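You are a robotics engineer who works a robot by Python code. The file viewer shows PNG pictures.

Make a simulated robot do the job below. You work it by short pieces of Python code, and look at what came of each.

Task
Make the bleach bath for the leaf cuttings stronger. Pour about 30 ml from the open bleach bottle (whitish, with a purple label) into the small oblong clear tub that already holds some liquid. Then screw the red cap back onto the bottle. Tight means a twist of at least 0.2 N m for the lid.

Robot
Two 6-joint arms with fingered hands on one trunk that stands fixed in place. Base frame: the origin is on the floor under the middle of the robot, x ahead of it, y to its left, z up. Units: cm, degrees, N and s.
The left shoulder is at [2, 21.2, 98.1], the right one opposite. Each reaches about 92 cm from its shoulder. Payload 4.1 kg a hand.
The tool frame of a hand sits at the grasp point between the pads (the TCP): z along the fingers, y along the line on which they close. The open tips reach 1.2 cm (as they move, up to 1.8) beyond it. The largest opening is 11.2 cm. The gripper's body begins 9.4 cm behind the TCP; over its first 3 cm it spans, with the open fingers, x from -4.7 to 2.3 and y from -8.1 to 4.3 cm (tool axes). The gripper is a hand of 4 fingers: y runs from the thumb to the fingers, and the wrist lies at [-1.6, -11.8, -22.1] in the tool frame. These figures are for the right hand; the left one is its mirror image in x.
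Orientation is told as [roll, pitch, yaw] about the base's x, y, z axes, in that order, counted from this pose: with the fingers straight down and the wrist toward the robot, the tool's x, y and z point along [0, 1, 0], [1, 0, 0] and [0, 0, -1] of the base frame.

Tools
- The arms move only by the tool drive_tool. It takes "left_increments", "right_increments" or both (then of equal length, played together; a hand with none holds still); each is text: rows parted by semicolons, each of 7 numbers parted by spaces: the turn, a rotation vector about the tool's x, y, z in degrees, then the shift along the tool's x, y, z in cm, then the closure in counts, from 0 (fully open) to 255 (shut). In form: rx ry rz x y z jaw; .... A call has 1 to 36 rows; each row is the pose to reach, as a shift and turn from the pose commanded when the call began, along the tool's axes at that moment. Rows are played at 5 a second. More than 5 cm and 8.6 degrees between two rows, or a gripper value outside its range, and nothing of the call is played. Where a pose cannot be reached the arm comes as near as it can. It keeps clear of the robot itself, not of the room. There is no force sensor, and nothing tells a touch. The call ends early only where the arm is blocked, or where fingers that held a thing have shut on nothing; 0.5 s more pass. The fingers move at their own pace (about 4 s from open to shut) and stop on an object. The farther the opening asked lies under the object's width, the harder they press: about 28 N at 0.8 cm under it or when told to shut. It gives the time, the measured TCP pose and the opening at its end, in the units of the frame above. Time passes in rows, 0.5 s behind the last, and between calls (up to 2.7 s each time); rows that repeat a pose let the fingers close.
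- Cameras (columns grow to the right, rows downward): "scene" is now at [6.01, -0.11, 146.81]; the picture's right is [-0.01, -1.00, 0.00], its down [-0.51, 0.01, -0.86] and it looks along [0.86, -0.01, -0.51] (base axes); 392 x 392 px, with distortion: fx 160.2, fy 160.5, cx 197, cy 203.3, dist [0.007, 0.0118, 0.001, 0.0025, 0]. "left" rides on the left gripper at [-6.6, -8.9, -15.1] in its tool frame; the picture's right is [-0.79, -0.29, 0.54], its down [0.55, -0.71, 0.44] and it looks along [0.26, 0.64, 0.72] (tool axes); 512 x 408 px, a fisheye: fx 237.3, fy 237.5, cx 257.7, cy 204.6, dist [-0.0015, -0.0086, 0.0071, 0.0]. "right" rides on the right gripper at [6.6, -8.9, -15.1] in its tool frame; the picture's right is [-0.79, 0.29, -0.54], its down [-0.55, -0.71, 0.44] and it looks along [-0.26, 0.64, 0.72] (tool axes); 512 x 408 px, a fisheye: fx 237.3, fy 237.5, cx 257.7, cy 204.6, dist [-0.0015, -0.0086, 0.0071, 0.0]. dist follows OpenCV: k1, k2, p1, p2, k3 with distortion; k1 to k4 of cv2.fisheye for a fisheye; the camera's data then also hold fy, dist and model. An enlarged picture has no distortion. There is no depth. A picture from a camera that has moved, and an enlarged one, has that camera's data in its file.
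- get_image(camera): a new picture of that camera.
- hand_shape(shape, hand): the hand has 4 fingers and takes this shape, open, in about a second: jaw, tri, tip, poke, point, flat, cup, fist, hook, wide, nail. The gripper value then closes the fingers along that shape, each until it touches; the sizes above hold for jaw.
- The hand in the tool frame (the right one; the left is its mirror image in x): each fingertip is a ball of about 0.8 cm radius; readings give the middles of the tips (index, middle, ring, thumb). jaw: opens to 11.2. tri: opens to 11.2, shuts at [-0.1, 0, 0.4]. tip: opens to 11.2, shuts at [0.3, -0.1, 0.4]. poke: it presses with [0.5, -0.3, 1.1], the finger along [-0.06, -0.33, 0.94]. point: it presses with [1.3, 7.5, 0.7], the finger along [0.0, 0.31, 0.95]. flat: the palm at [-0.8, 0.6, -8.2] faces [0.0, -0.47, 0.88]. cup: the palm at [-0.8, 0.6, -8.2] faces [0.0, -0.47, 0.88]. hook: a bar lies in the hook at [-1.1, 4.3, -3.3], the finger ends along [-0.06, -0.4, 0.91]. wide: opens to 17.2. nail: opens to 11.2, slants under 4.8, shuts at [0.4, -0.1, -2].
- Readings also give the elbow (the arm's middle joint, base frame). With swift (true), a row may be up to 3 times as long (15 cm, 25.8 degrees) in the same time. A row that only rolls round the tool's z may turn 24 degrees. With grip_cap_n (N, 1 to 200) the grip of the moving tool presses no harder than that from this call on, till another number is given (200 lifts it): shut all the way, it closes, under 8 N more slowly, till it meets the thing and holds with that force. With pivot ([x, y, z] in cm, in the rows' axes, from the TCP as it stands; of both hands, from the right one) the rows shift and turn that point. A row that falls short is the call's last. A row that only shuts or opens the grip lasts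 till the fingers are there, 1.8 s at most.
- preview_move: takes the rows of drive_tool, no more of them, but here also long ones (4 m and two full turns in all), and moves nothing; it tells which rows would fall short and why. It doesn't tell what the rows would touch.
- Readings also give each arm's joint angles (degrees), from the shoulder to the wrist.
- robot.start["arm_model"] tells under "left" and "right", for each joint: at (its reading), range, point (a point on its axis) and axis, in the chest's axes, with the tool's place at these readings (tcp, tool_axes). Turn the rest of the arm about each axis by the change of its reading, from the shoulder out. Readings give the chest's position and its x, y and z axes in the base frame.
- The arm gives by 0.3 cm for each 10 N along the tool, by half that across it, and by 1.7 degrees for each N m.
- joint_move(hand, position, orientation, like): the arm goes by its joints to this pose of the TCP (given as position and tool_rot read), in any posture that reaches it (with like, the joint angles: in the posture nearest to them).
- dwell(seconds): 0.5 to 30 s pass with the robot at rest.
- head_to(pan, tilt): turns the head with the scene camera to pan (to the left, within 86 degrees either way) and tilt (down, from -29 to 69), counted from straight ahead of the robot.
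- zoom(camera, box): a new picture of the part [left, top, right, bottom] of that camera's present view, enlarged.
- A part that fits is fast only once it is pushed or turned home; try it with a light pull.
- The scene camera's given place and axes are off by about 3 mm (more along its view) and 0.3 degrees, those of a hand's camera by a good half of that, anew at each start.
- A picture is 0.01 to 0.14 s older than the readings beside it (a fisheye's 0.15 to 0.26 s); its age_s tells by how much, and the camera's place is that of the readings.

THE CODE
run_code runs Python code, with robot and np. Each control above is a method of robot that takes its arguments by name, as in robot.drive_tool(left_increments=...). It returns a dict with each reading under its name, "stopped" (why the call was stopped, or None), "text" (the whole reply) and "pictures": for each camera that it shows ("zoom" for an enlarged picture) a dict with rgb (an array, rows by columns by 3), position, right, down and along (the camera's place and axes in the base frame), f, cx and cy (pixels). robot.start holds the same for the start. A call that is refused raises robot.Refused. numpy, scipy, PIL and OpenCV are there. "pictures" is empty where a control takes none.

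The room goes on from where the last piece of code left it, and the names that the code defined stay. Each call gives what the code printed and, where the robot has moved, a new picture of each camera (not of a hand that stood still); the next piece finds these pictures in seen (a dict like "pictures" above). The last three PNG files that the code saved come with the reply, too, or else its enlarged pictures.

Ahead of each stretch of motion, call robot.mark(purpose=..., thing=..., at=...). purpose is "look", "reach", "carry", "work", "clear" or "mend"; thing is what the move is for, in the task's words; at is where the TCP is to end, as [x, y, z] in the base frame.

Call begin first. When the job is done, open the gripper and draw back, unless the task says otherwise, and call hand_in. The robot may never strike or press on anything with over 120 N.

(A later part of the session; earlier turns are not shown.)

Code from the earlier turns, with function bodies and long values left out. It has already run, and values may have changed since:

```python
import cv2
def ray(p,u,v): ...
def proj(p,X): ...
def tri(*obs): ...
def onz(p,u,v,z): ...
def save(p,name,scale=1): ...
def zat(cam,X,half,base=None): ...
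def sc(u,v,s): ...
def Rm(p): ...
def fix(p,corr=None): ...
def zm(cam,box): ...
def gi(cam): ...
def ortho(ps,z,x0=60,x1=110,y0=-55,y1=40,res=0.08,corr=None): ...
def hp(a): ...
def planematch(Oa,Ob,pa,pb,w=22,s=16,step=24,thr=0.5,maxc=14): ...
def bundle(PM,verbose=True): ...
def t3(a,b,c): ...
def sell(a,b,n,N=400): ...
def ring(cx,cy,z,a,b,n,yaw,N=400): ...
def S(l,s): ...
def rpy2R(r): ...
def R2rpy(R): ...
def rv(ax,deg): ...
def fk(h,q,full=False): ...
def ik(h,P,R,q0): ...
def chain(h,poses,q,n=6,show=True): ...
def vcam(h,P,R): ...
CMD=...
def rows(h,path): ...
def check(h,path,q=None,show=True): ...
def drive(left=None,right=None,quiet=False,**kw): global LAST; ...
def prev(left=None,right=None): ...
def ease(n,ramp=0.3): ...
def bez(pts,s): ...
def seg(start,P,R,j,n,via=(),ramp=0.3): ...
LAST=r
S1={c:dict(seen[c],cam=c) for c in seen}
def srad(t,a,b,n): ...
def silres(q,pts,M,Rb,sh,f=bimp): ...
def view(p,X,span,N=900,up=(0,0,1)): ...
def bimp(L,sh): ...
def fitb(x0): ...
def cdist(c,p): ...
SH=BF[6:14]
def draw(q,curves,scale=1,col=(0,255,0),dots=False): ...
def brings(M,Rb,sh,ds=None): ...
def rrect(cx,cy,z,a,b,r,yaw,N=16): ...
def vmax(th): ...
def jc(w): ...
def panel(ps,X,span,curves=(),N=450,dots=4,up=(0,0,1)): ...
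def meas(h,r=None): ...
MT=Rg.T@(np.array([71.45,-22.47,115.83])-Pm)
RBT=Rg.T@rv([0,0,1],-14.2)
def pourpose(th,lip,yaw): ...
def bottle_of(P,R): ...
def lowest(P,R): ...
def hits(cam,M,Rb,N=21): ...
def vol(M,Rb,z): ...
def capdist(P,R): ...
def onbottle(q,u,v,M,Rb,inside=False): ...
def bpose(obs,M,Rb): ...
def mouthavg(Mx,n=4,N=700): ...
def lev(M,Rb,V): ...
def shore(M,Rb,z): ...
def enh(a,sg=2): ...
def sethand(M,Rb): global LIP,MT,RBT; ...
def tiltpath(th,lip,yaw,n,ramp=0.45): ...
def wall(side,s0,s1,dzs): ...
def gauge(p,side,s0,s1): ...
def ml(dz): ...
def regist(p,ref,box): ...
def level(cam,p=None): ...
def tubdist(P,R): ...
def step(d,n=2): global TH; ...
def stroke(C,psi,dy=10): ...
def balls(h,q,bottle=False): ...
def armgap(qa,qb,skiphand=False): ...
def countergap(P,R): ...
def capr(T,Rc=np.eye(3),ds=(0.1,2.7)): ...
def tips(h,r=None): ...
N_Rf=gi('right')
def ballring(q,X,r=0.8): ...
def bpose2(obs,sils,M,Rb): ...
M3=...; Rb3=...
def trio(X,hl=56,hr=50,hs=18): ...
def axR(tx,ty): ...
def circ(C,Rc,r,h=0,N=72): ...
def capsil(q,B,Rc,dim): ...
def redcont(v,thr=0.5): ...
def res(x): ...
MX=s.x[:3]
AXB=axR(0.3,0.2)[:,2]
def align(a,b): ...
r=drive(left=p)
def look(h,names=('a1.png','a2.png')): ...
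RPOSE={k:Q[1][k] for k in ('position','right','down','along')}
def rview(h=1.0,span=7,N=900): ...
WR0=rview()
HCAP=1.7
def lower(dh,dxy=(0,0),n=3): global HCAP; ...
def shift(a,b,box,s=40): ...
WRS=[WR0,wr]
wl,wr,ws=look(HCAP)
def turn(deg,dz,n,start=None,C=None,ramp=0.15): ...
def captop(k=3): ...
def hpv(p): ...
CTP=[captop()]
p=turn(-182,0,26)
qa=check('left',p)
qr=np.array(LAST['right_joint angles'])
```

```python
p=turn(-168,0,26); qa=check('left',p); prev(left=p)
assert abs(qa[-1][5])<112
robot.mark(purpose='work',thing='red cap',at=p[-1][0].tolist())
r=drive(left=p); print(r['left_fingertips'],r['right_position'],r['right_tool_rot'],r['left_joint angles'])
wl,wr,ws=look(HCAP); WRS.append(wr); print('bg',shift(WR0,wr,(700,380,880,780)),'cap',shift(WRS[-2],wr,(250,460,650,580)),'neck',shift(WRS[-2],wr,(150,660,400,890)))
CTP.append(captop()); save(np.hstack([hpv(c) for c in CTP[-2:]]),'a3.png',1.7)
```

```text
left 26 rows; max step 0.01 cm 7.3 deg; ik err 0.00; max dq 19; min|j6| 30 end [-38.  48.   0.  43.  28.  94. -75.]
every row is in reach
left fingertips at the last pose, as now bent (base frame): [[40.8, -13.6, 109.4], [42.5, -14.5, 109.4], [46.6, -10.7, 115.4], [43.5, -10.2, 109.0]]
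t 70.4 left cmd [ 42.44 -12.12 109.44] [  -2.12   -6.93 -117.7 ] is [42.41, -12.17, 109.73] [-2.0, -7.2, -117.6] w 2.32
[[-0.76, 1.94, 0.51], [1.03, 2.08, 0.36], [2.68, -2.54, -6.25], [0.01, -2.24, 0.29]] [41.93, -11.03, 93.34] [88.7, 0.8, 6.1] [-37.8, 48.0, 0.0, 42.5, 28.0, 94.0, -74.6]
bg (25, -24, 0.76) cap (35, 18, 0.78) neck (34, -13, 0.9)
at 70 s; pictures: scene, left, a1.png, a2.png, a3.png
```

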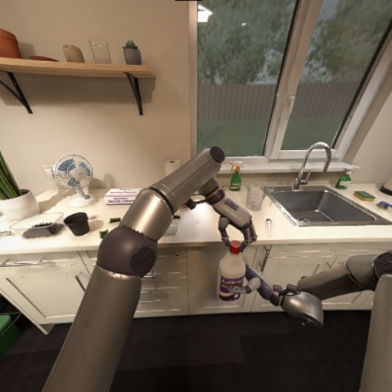

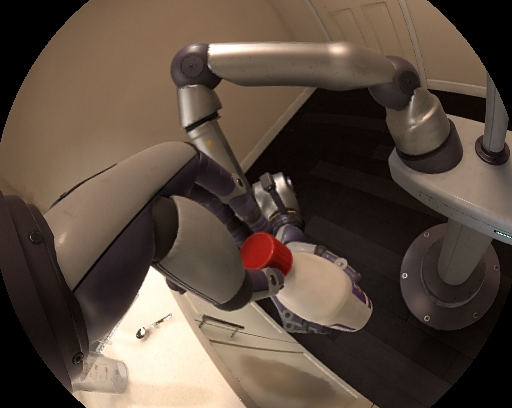

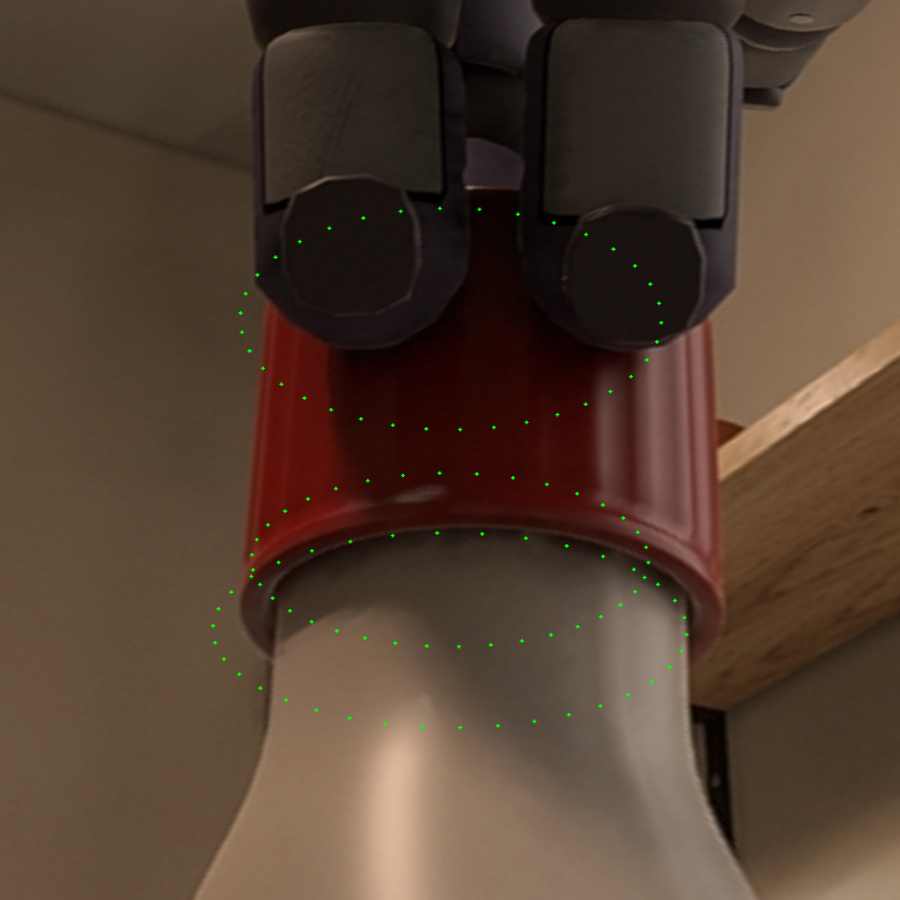

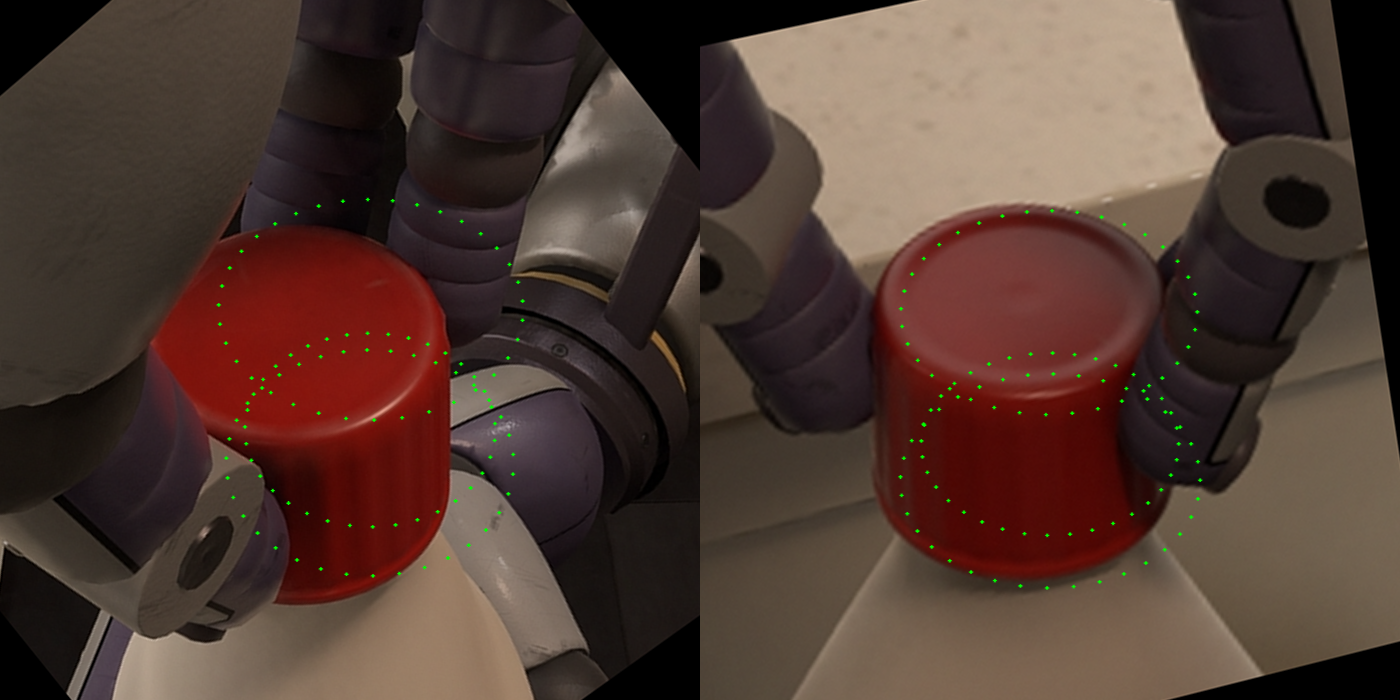

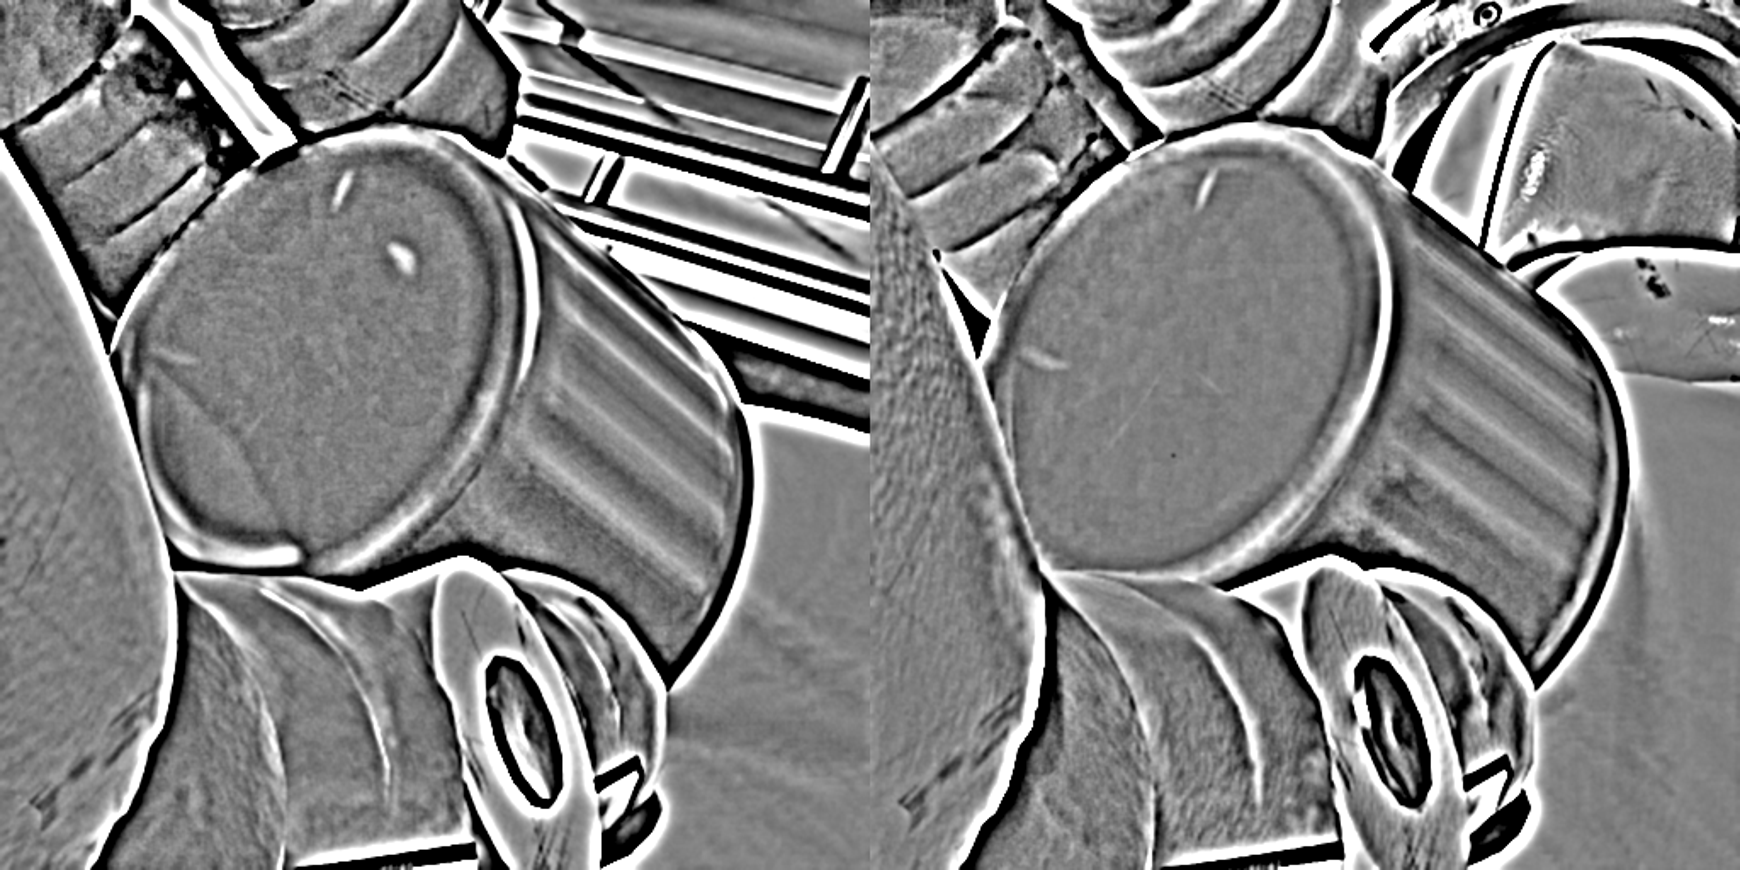

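```python
RV=axR(0.3,0.2)
def flat(yaw): return RV@rpy2R([0,0,yaw])
def windback(Pt,yaw1,n=15):
    P0,Ra,_=CMD['left']; r0=R2rpy(RV.T@Ra); p=[(P0,Ra,jc(4.6))]
    for i,s in enumerate(ease(n,0.25)):
        k=min(1,(i+1)/5)
        p.append((np.r_[(P0+(Pt-P0)*s)[:2],P0[2]+(Pt[2]-P0[2])*k],RV@rpy2R([r0[0]*(1-s),r0[1]*(1-s),r0[2]+(yaw1-r0[2])*s]),jc(6.0 if i<n-2 else 5.0)))
    return p
PG2=np.array([42.5,-12.2,109.7]); p=windback(PG2,62); qa=check('left',p); print(robot.preview_move(left_increments=rows('left',p))['text'])
assert np.abs(qa[:,5]).max()<112
robot.mark(purpose='work',thing='red cap',at=PG2.tolist())
r=drive(left=p,swift=True); print(r['left_fingertips'],r['right_position'],r['right_tool_rot'])
wl,wr,ws=look(HCAP); WRS.append(wr); print('bg',shift(WR0,wr,(740,380,890,780),15),'cap',shift(WRS[-2],wr,(280,480,680,600)),'neck',shift(WRS[-2],wr,(180,680,430,890)))
```

```text
left 16 rows; max step 0.05 cm 14.7 deg; ik err 0.00; max dq 31; min|j6| 36 end [-62.  55.   0.  53. -41. 110. 119.]
every row is in reach
left fingertips at the last pose, as now bent (base frame): [[44.2, -10.8, 109.3], [42.5, -9.9, 109.4], [39.0, -13.1, 116.2], [41.5, -14.3, 109.6]]
t 75.1 left cmd [ 42.5 -12.2 109.7] [ 0.17  0.32 62.  ] is [42.37, -12.19, 109.82] [0.3, 0.2, 62.0] w 4.97
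[[-0.94, 3.27, 0.41], [1.14, 3.18, 0.41], [2.71, -2.21, -4.54], [0.02, -3.4, 0.33]] [41.89, -11.03, 93.34] [88.6, 0.1, 6.2]
bg (8, 13, 0.98) cap (-40, 4, 0.57) neck (-40, -7, 0.4)
at 75 s; pictures: scene, left, a1.png, a2.png
```

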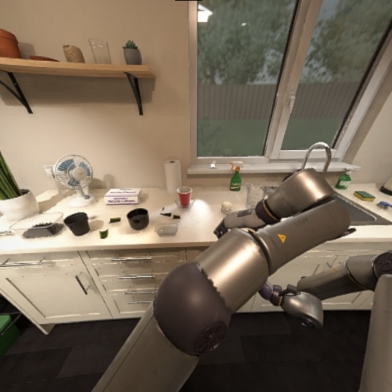

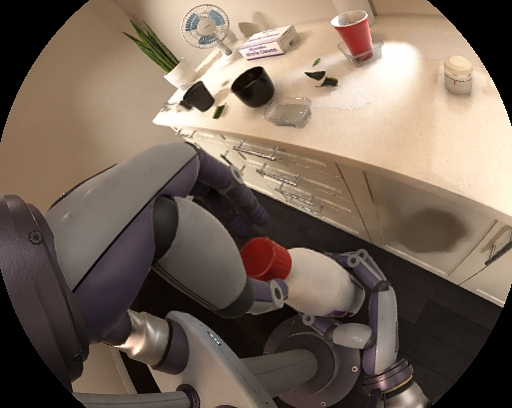

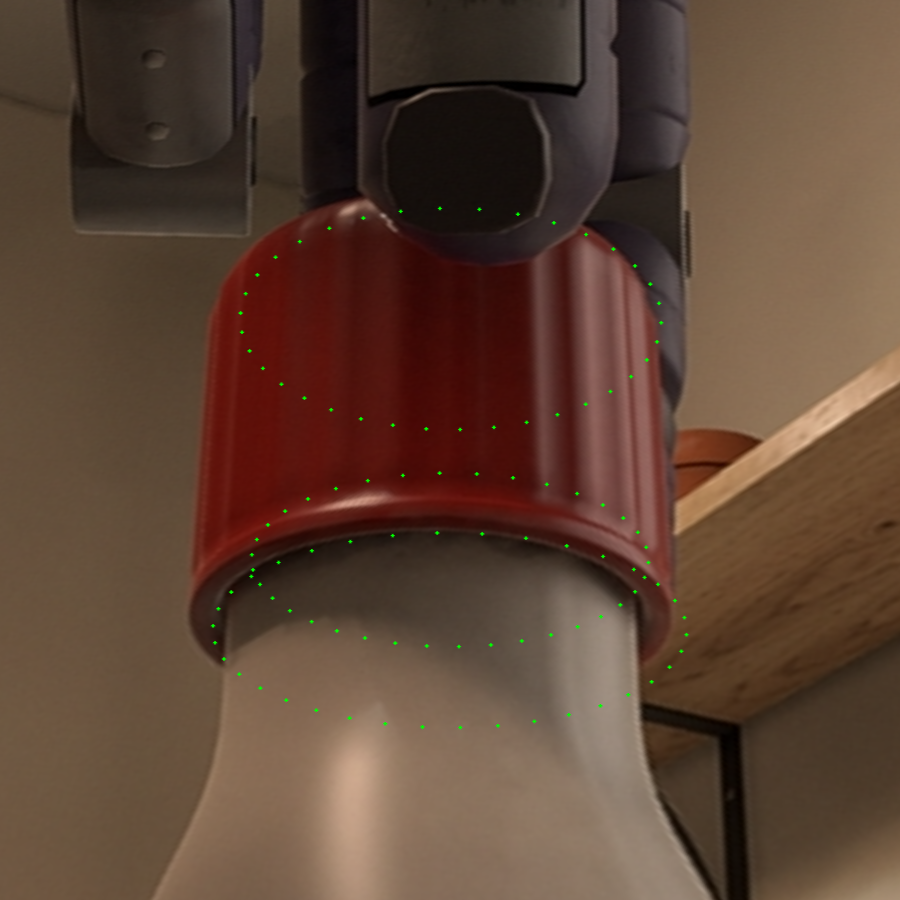

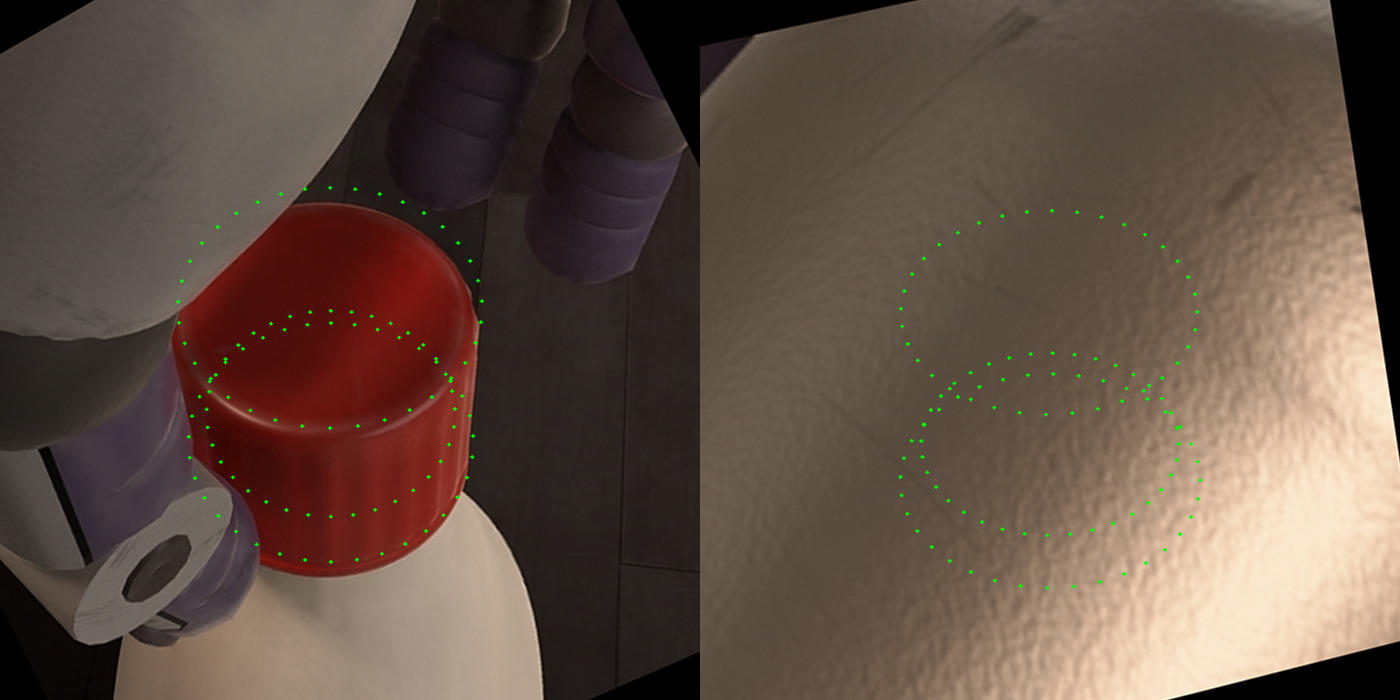

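```python
PG2=np.array([42.13,-12.02,109.65]); R_=CMD['left'][1]
p=[(PG2,R_,jc(4.3)),(PG2,R_,255)]
r=drive(left=p,grip_cap_n=23); print(r['left_fingertips'],r['right_position'],r['right_tool_rot'],r['right_grip_width'])
CTP.append(captop()); WRS.append(rview())
p=turn(-120,-0.13,17,ramp=0.2); check('left',p)
r=drive(left=p); print(r['left_fingertips'],r['right_position'],r['right_tool_rot'])
wr=rview(); WRS.append(wr); print('bg',shift(WRS[-2],wr,(740,380,890,780),30))
save(np.hstack([w['rgb'] for w in WRS[-2:]]),'a1.png')
CTP.append(captop()); save(np.hstack([hpv(c) for c in CTP[-2:]]),'a3.png',1.7)
```

```text
t 77.0 left cmd [ 42.13 -12.02 109.65] [ 0.17  0.32 62.  ] is [42.2, -12.1, 109.89] [0.2, 0.2, 61.9] w 2.52
[[-0.78, 2.14, 0.47], [1.06, 2.02, 0.39], [2.7, -2.32, -5.19], [-0.09, -2.26, 0.3]] [41.89, -11.02, 93.33] [88.6, 0.1, 6.3] 5.2
left 17 rows; max step 0.01 cm 8.3 deg; ik err 0.00; max dq 15; min|j6| 41 end [-50.  27.   0.  88.  -9.  44.  -6.]
t 80.9 left cmd [ 42.06 -12.02 109.52] [ -0.36  -0.01 -58.  ] is [42.09, -12.08, 109.65] [-0.2, -0.2, -57.3] w 2.44
[[-0.79, 2.23, 0.51], [1.11, 1.89, 0.41], [2.79, -2.34, -6.32], [-0.65, -2.18, 0.27]] [41.94, -11.06, 93.35] [88.3, 0.1, 5.9]
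bg (16, -21, 0.44)
at 81 s; pictures: scene, left, a1.png, a3.png
```

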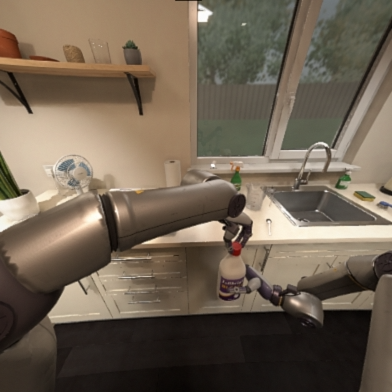

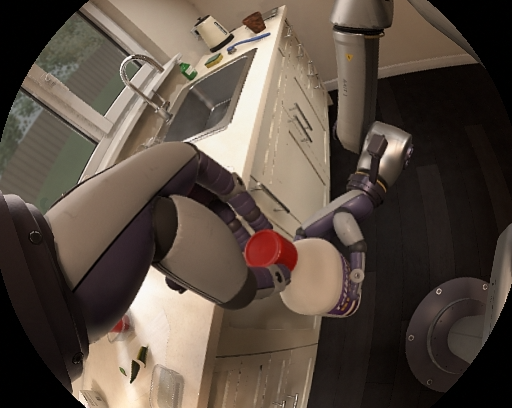

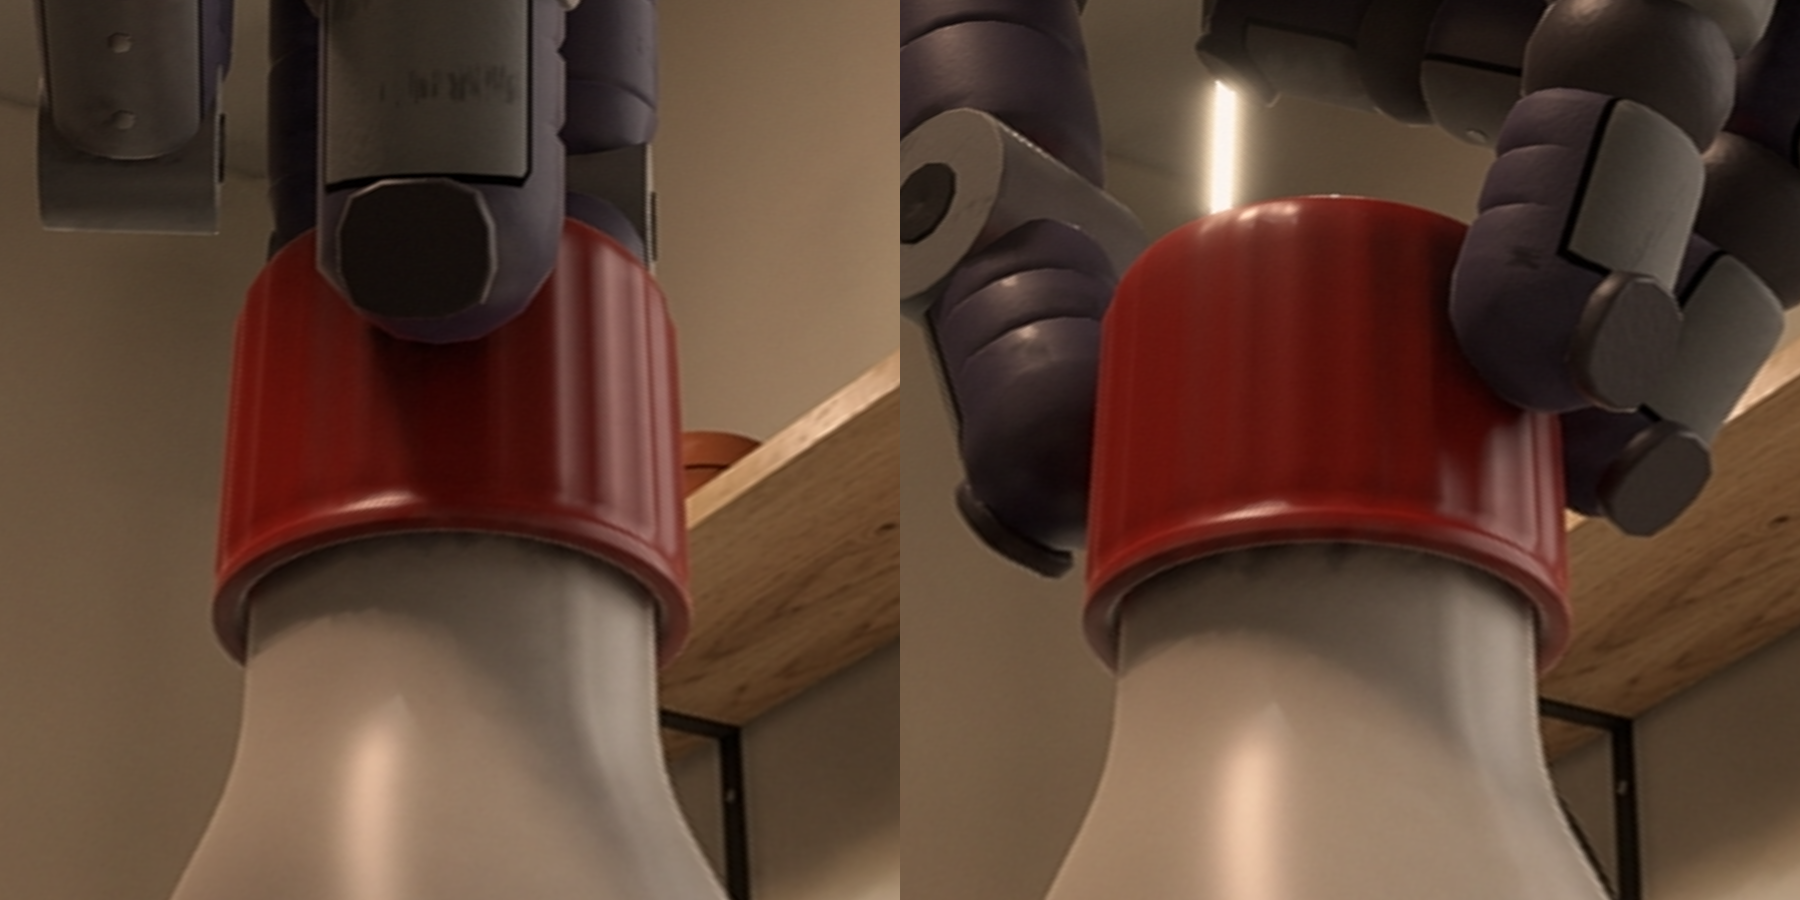

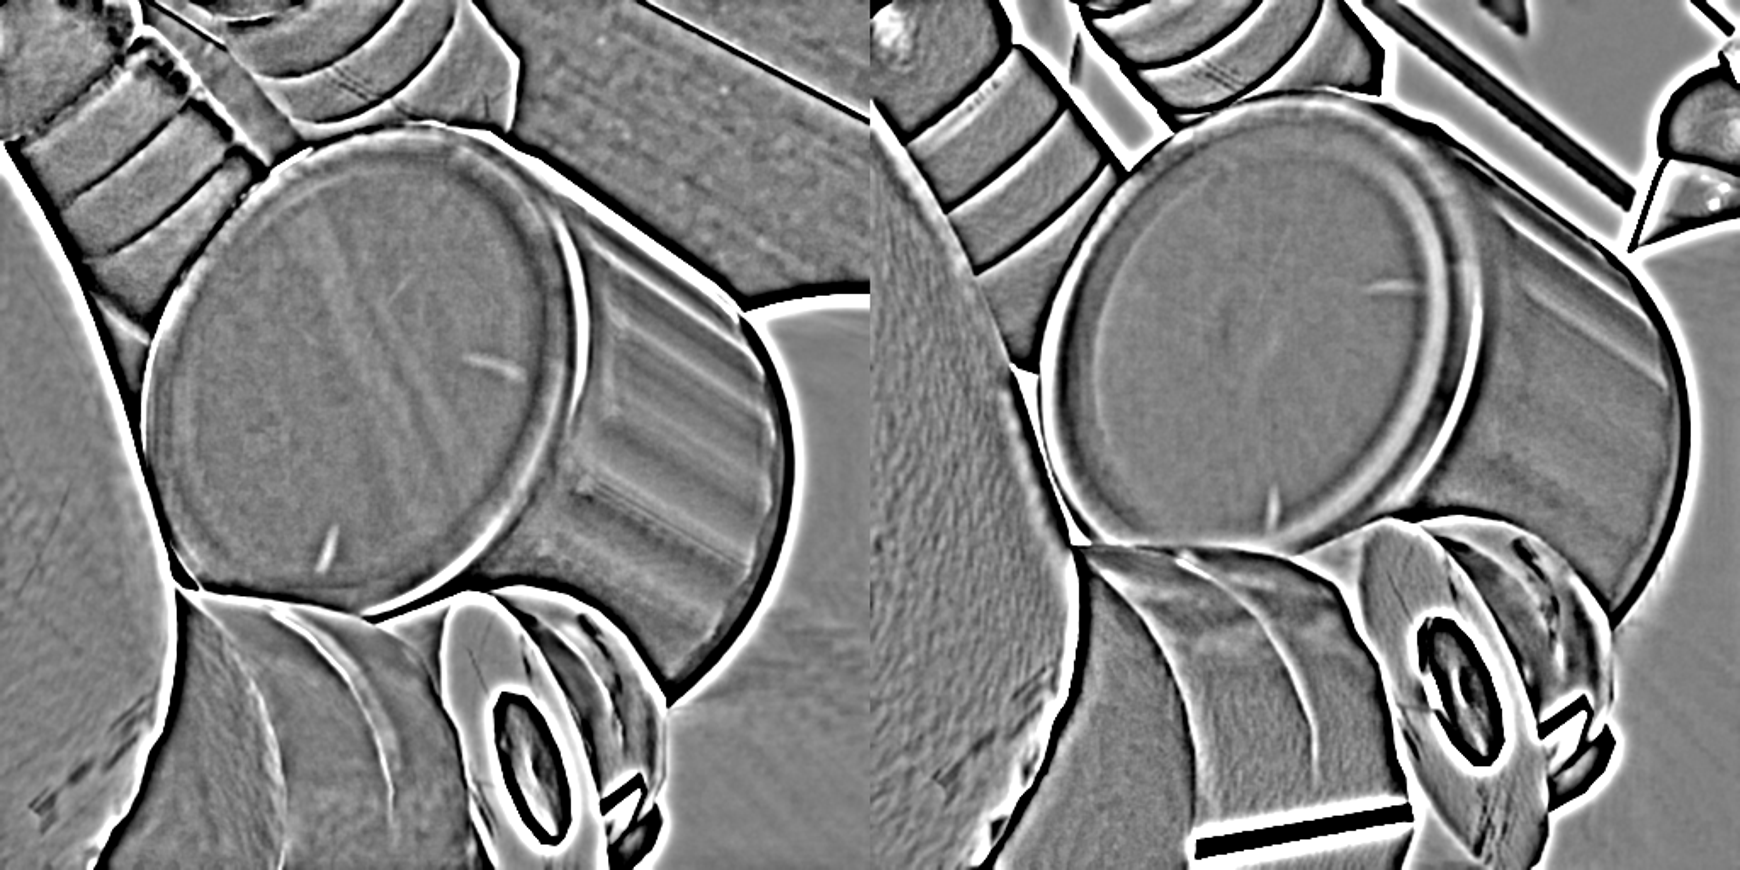

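```python
BGa=zm('right',[300,5,430,135]); FULLa=gi('right')
p=turn(-16,-0.01,4,ramp=0.4)
r=drive(left=p,grip_cap_n=200); print(r['left_fingertips'],r['right_position'],r['right_tool_rot'],r['right_fingertips'],r['right_grip_width'])
wr=rview(); WRS.append(wr); BGb=zm('right',[300,5,430,135]); FULLb=gi('right')
save(np.hstack([w['rgb'] for w in WRS[-2:]]),'a1.png')
CTP.append(captop()); save(np.hstack([hpv(c) for c in CTP[-2:]]),'a3.png',1.7)
save(np.hstack([view(dict(f,**RPOSE),MX-[0,0,11],18,600)['rgb'] for f in (N_Rf,FULLa,FULLb)]),'a2.png')
```

```text
t 82.3 left cmd [ 42.06 -12.01 109.51] [ -0.34  -0.11 -74.  ] is [42.33, -12.11, 109.64] [-0.4, -0.5, -72.8] w 2.4
[[-0.81, 2.29, 0.5], [1.08, 1.51, 0.42], [2.79, -2.34, -6.32], [-0.38, -2.18, 0.33]] [41.97, -11.24, 93.39] [88.4, -0.4, 5.6] [[0.96, 3.62, 0.46], [-1.07, 3.55, 0.4], [-3.2, 3.79, 0.06], [-0.04, -3.85, 0.23]] 5.13
at 82 s; pictures: scene, left, a1.png, a3.png, a2.png
```

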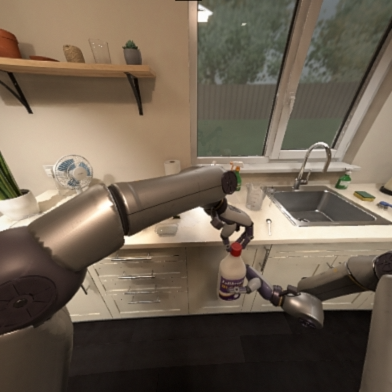

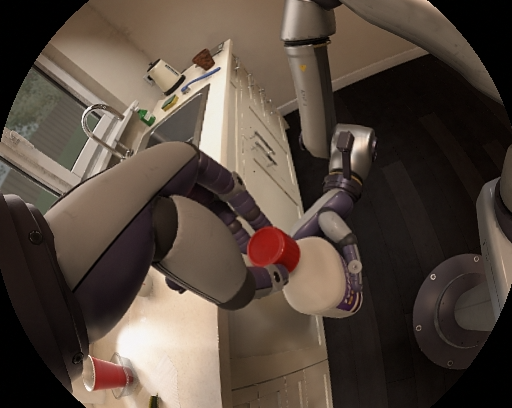

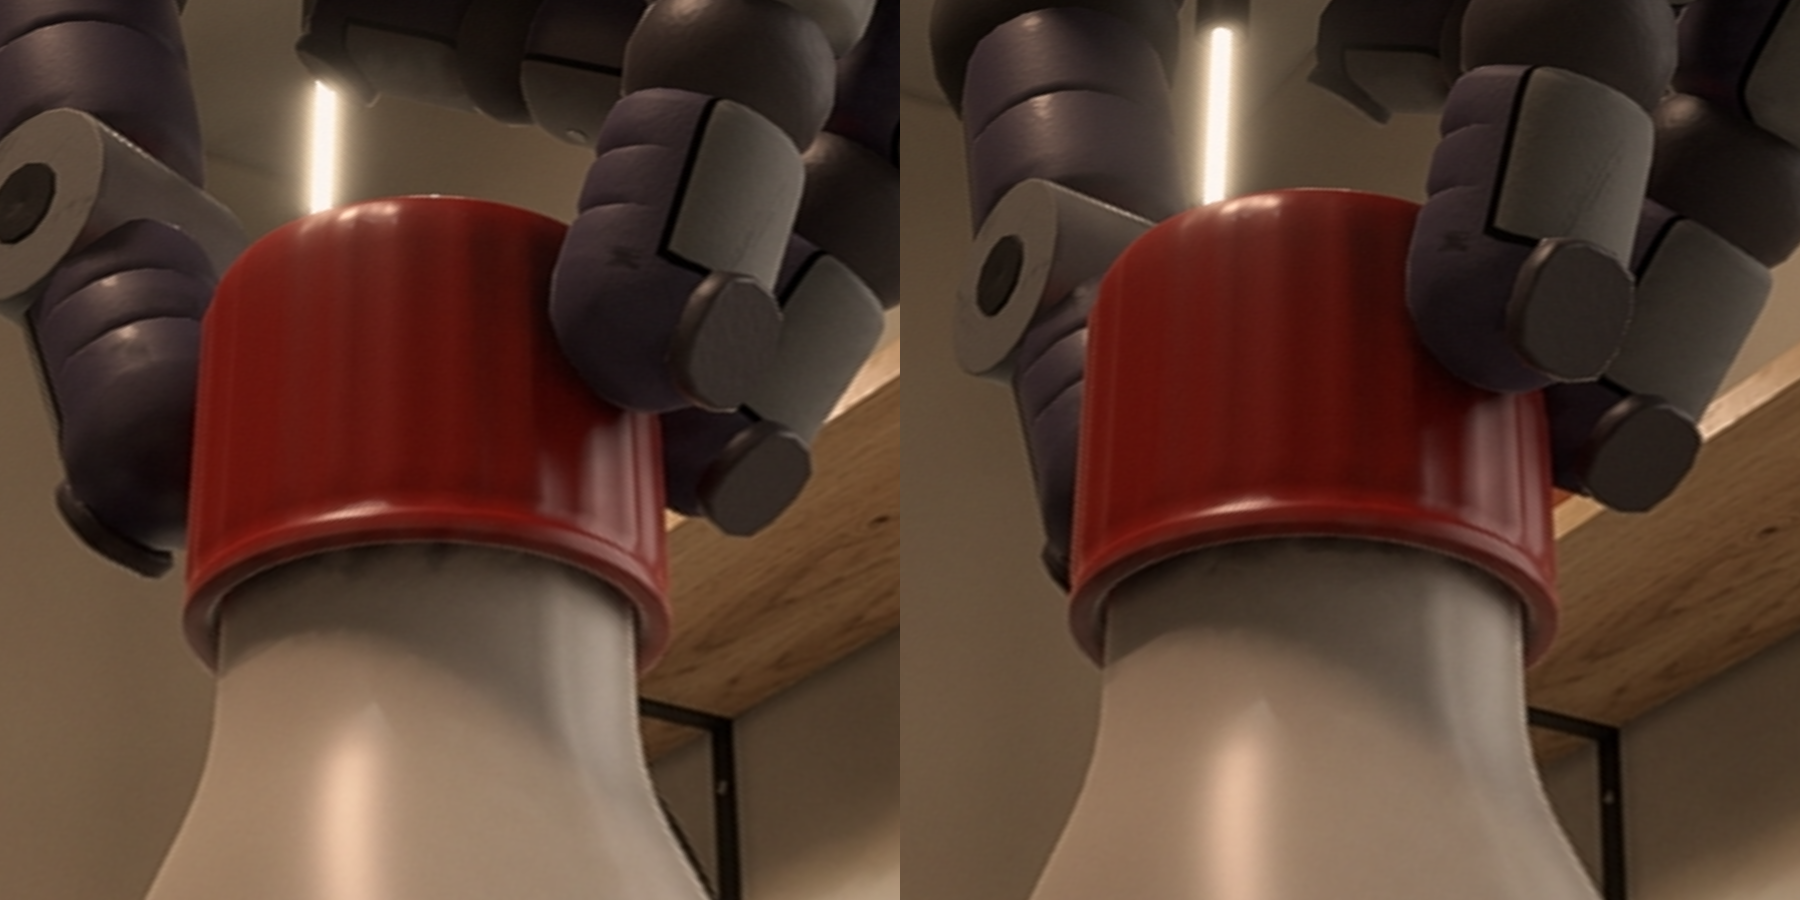

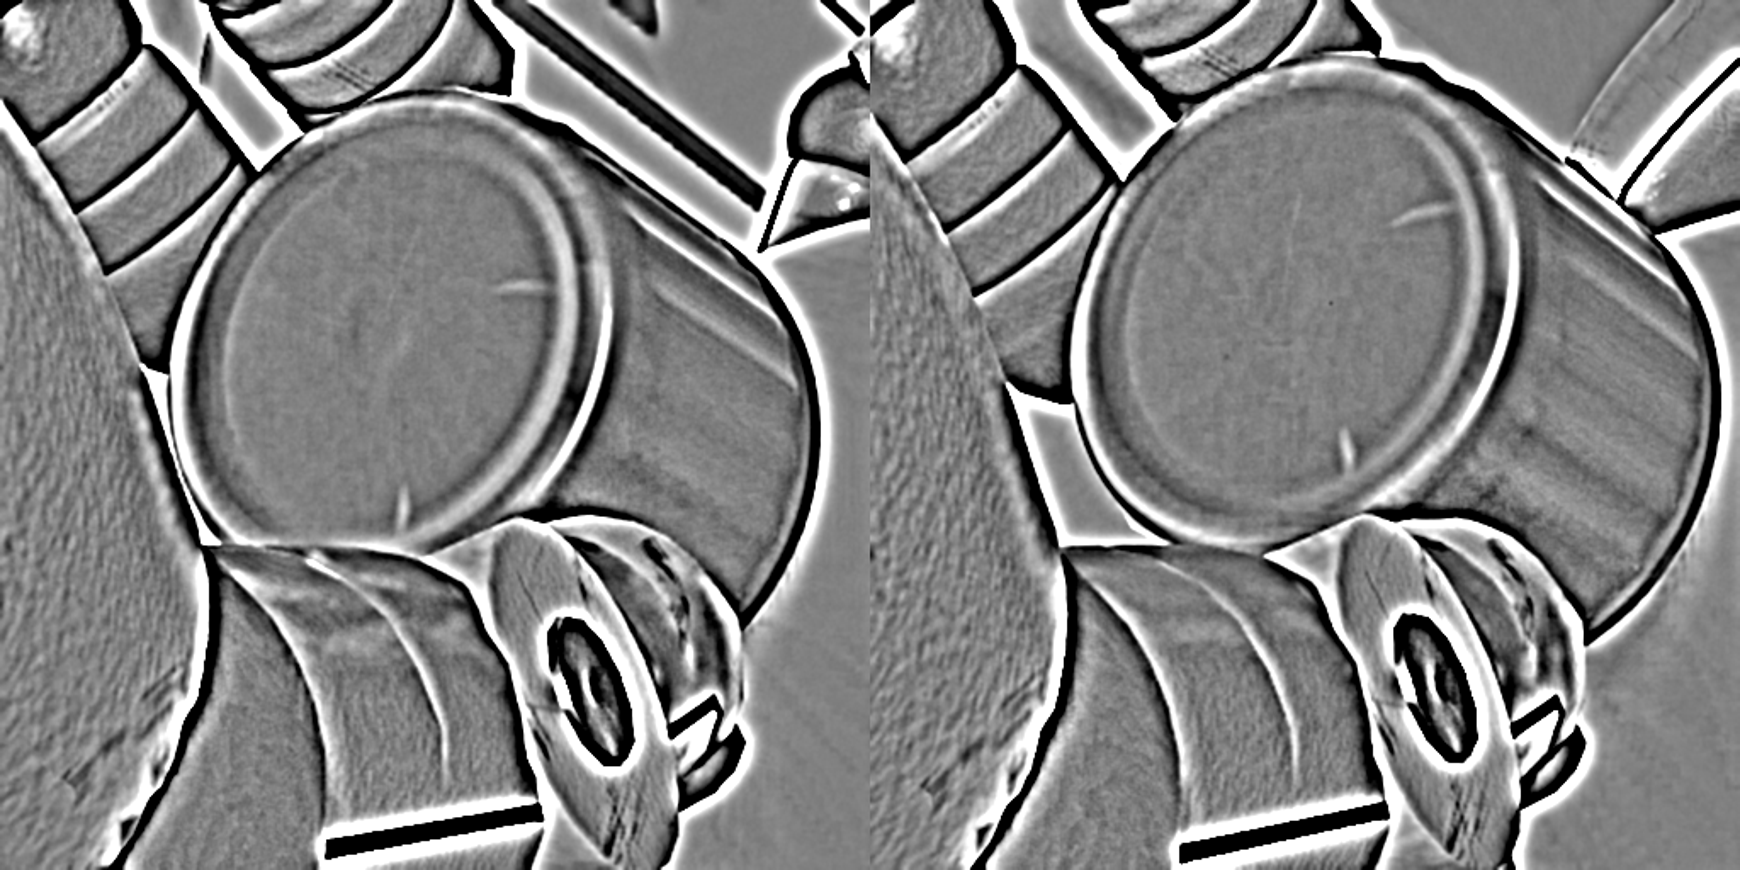

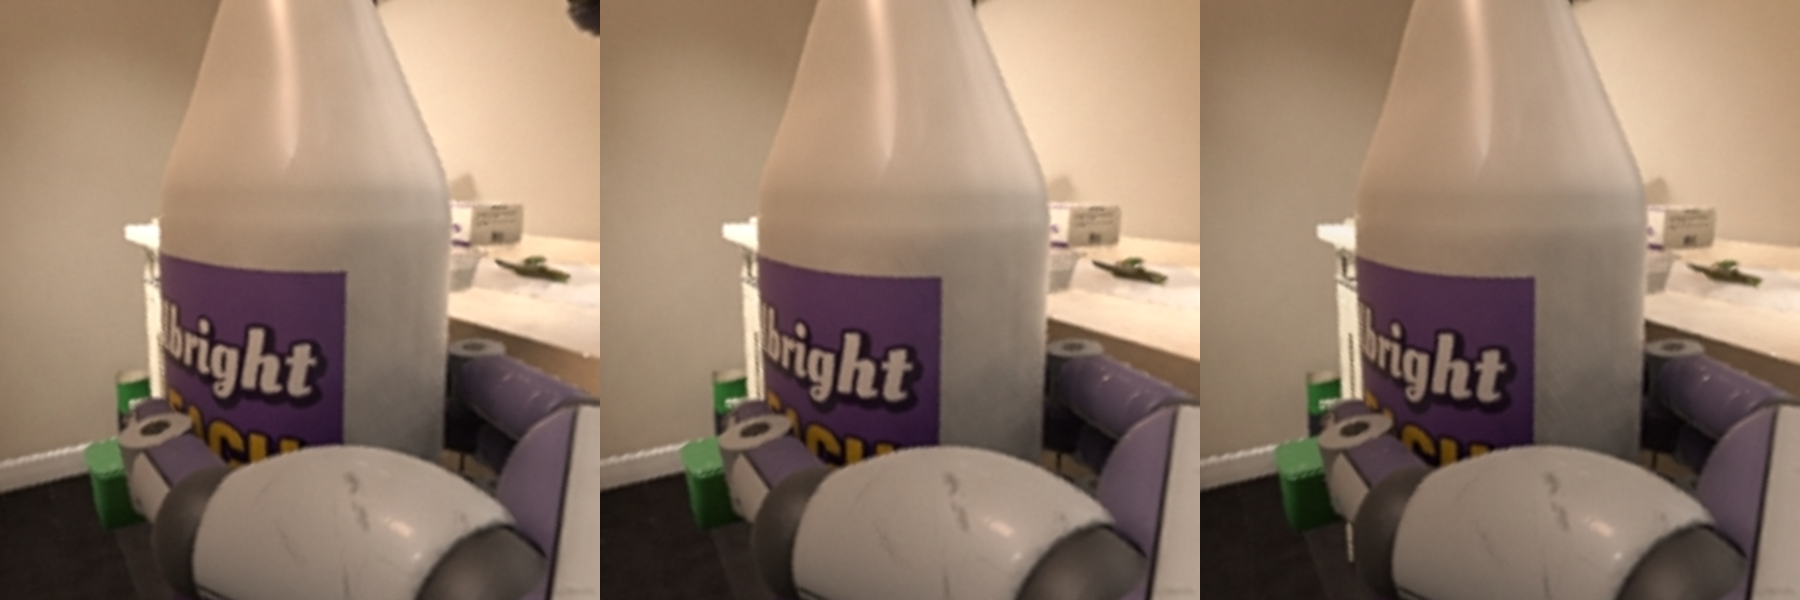

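```python
P0,Ra,_=CMD['left']; PLend=np.array([38,12,119.])
pL=[(P0,Ra,jc(5.5))]+seg((P0,Ra,jc(5.5)),PLend,rpy2R([0,0,-40]),jc(9),14,via=[P0+[0,0,9],[41,-4,119]],ramp=0.35)
sethand(M3,Rb3)
RP=rv([0,0,1],-14)@RBT.T; PP=np.array([71.55,-22.45,115.85+1.6])-RP@MT; print(PP,R2rpy(RP))
P0r=CMD['right'][0]
pR=seg(CMD['right'],PP,RP,255,19,via=[P0r+[5,-2,13],PP+[-4,1.5,6]],ramp=0.35)
pR=[tuple(CMD['right'])]*8+pR; pL=pL+[pL[-1]]*(len(pR)-len(pL))
qa=check('left',pL); qb=check('right',pR)
G=np.array([(countergap(P,R),armgap(qa[i+1],qb[i+1]),*pL[i][0][1:]) for i,(P,R,j) in enumerate(pR)]); print(G.T.round(1)); prev(pL,pR)
assert G[:,0].min()>1.3 and G[8:,1].min()>3
robot.mark(purpose='carry',thing='bleach bottle',at=PP.tolist())
r=drive(pL,pR)
M,Rb=bottle_of(PP,RP)
U_S=zat('scene',M-[0,0,11],32,S1['scene']); U_L=zat('left',M-[0,0,11],58); U_R=zm('right',[290,260,400,370]); U_Rf=gi('right')
cs=brings(M,Rb,SH)+[circ(M,Rb,1.76,-0.62),circ(M,Rb,1.68,2.1)]
vsU,im=panel([U_S,U_L],M-[0,0,11.5],28,cs,N=850); save(im,'a1.png')
vsU2,im=panel([U_Rf],M-[0,0,11],40,cs,N=900); save(im,'a2.png')
```

```text
[ 71.91 -21.4  102.43] [ 88.62   0.17 -15.11]
left 27 rows; max step 3.48 cm 3.3 deg; ik err 0.00; max dq 4; min|j6| 52 end [-39.  -1.   0.  96. -15.  61.  -1.]
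right 27 rows; max step 2.98 cm 1.5 deg; ik err 0.00; max dq 6; min|j6| 51 end [ 17.  48.   0.  64.  90.  51. -34.]
[[ 12.8  12.8  12.8  12.8  12.8  12.8  12.8  12.8  12.7  12.3  11.6  10.7
    9.6   8.6   7.8   6.5   5.    4.5   4.8   4.8   4.6   4.1   3.5   2.8
    2.2   1.8   1.6]
 [ -4.5  -4.1  -3.   -1.4   0.3   1.9   3.5   5.2   6.8   8.6  11.   14.
   17.3  20.3  22.2  23.5  25.2  27.2  28.4  28.4  28.4  28.4  28.4  28.4
   28.4  28.4  28.4]
 [-12.  -12.  -11.9 -11.6 -10.9  -9.7  -8.1  -6.   -3.5  -0.5   2.8   6.3
    9.2  11.3  12.   12.   12.   12.   12.   12.   12.   12.   12.   12.
   12.   12.   12. ]
 [109.5 109.9 111.  112.6 114.2 115.6 116.8 117.6 118.2 118.6 118.9 119.
  119.  119.  119.  119.  119.  119.  119.  119.  119.  119.  119.  119.
  119.  119.  119. ]]
every row is in reach
left fingertips at the last pose, as now bent (base frame): [[39.3, 9.9, 118.6], [39.9, 11.9, 118.8], [38.0, 15.7, 125.4], [36.2, 13.0, 118.8]]
right fingertips at the last pose, as now bent (base frame): [[75.5, -21.9, 103.3], [75.5, -22.0, 101.3], [75.6, -22.5, 99.2], [68.2, -20.1, 102.4]]
t 89.0 left cmd [ 38.  12. 119.] [  0.   0. -40.] is [38.18, 12.04, 119.18] [0.1, -0.1, -40.3] w 8.86
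t 89.0 right cmd [ 71.91 -21.4  102.43] [ 88.62   0.17 -15.11] is [71.93, -21.3, 102.47] [88.8, 0.2, -14.9] w 5.13
at 89 s; pictures: scene, right, left, a1.png, a2.png
```

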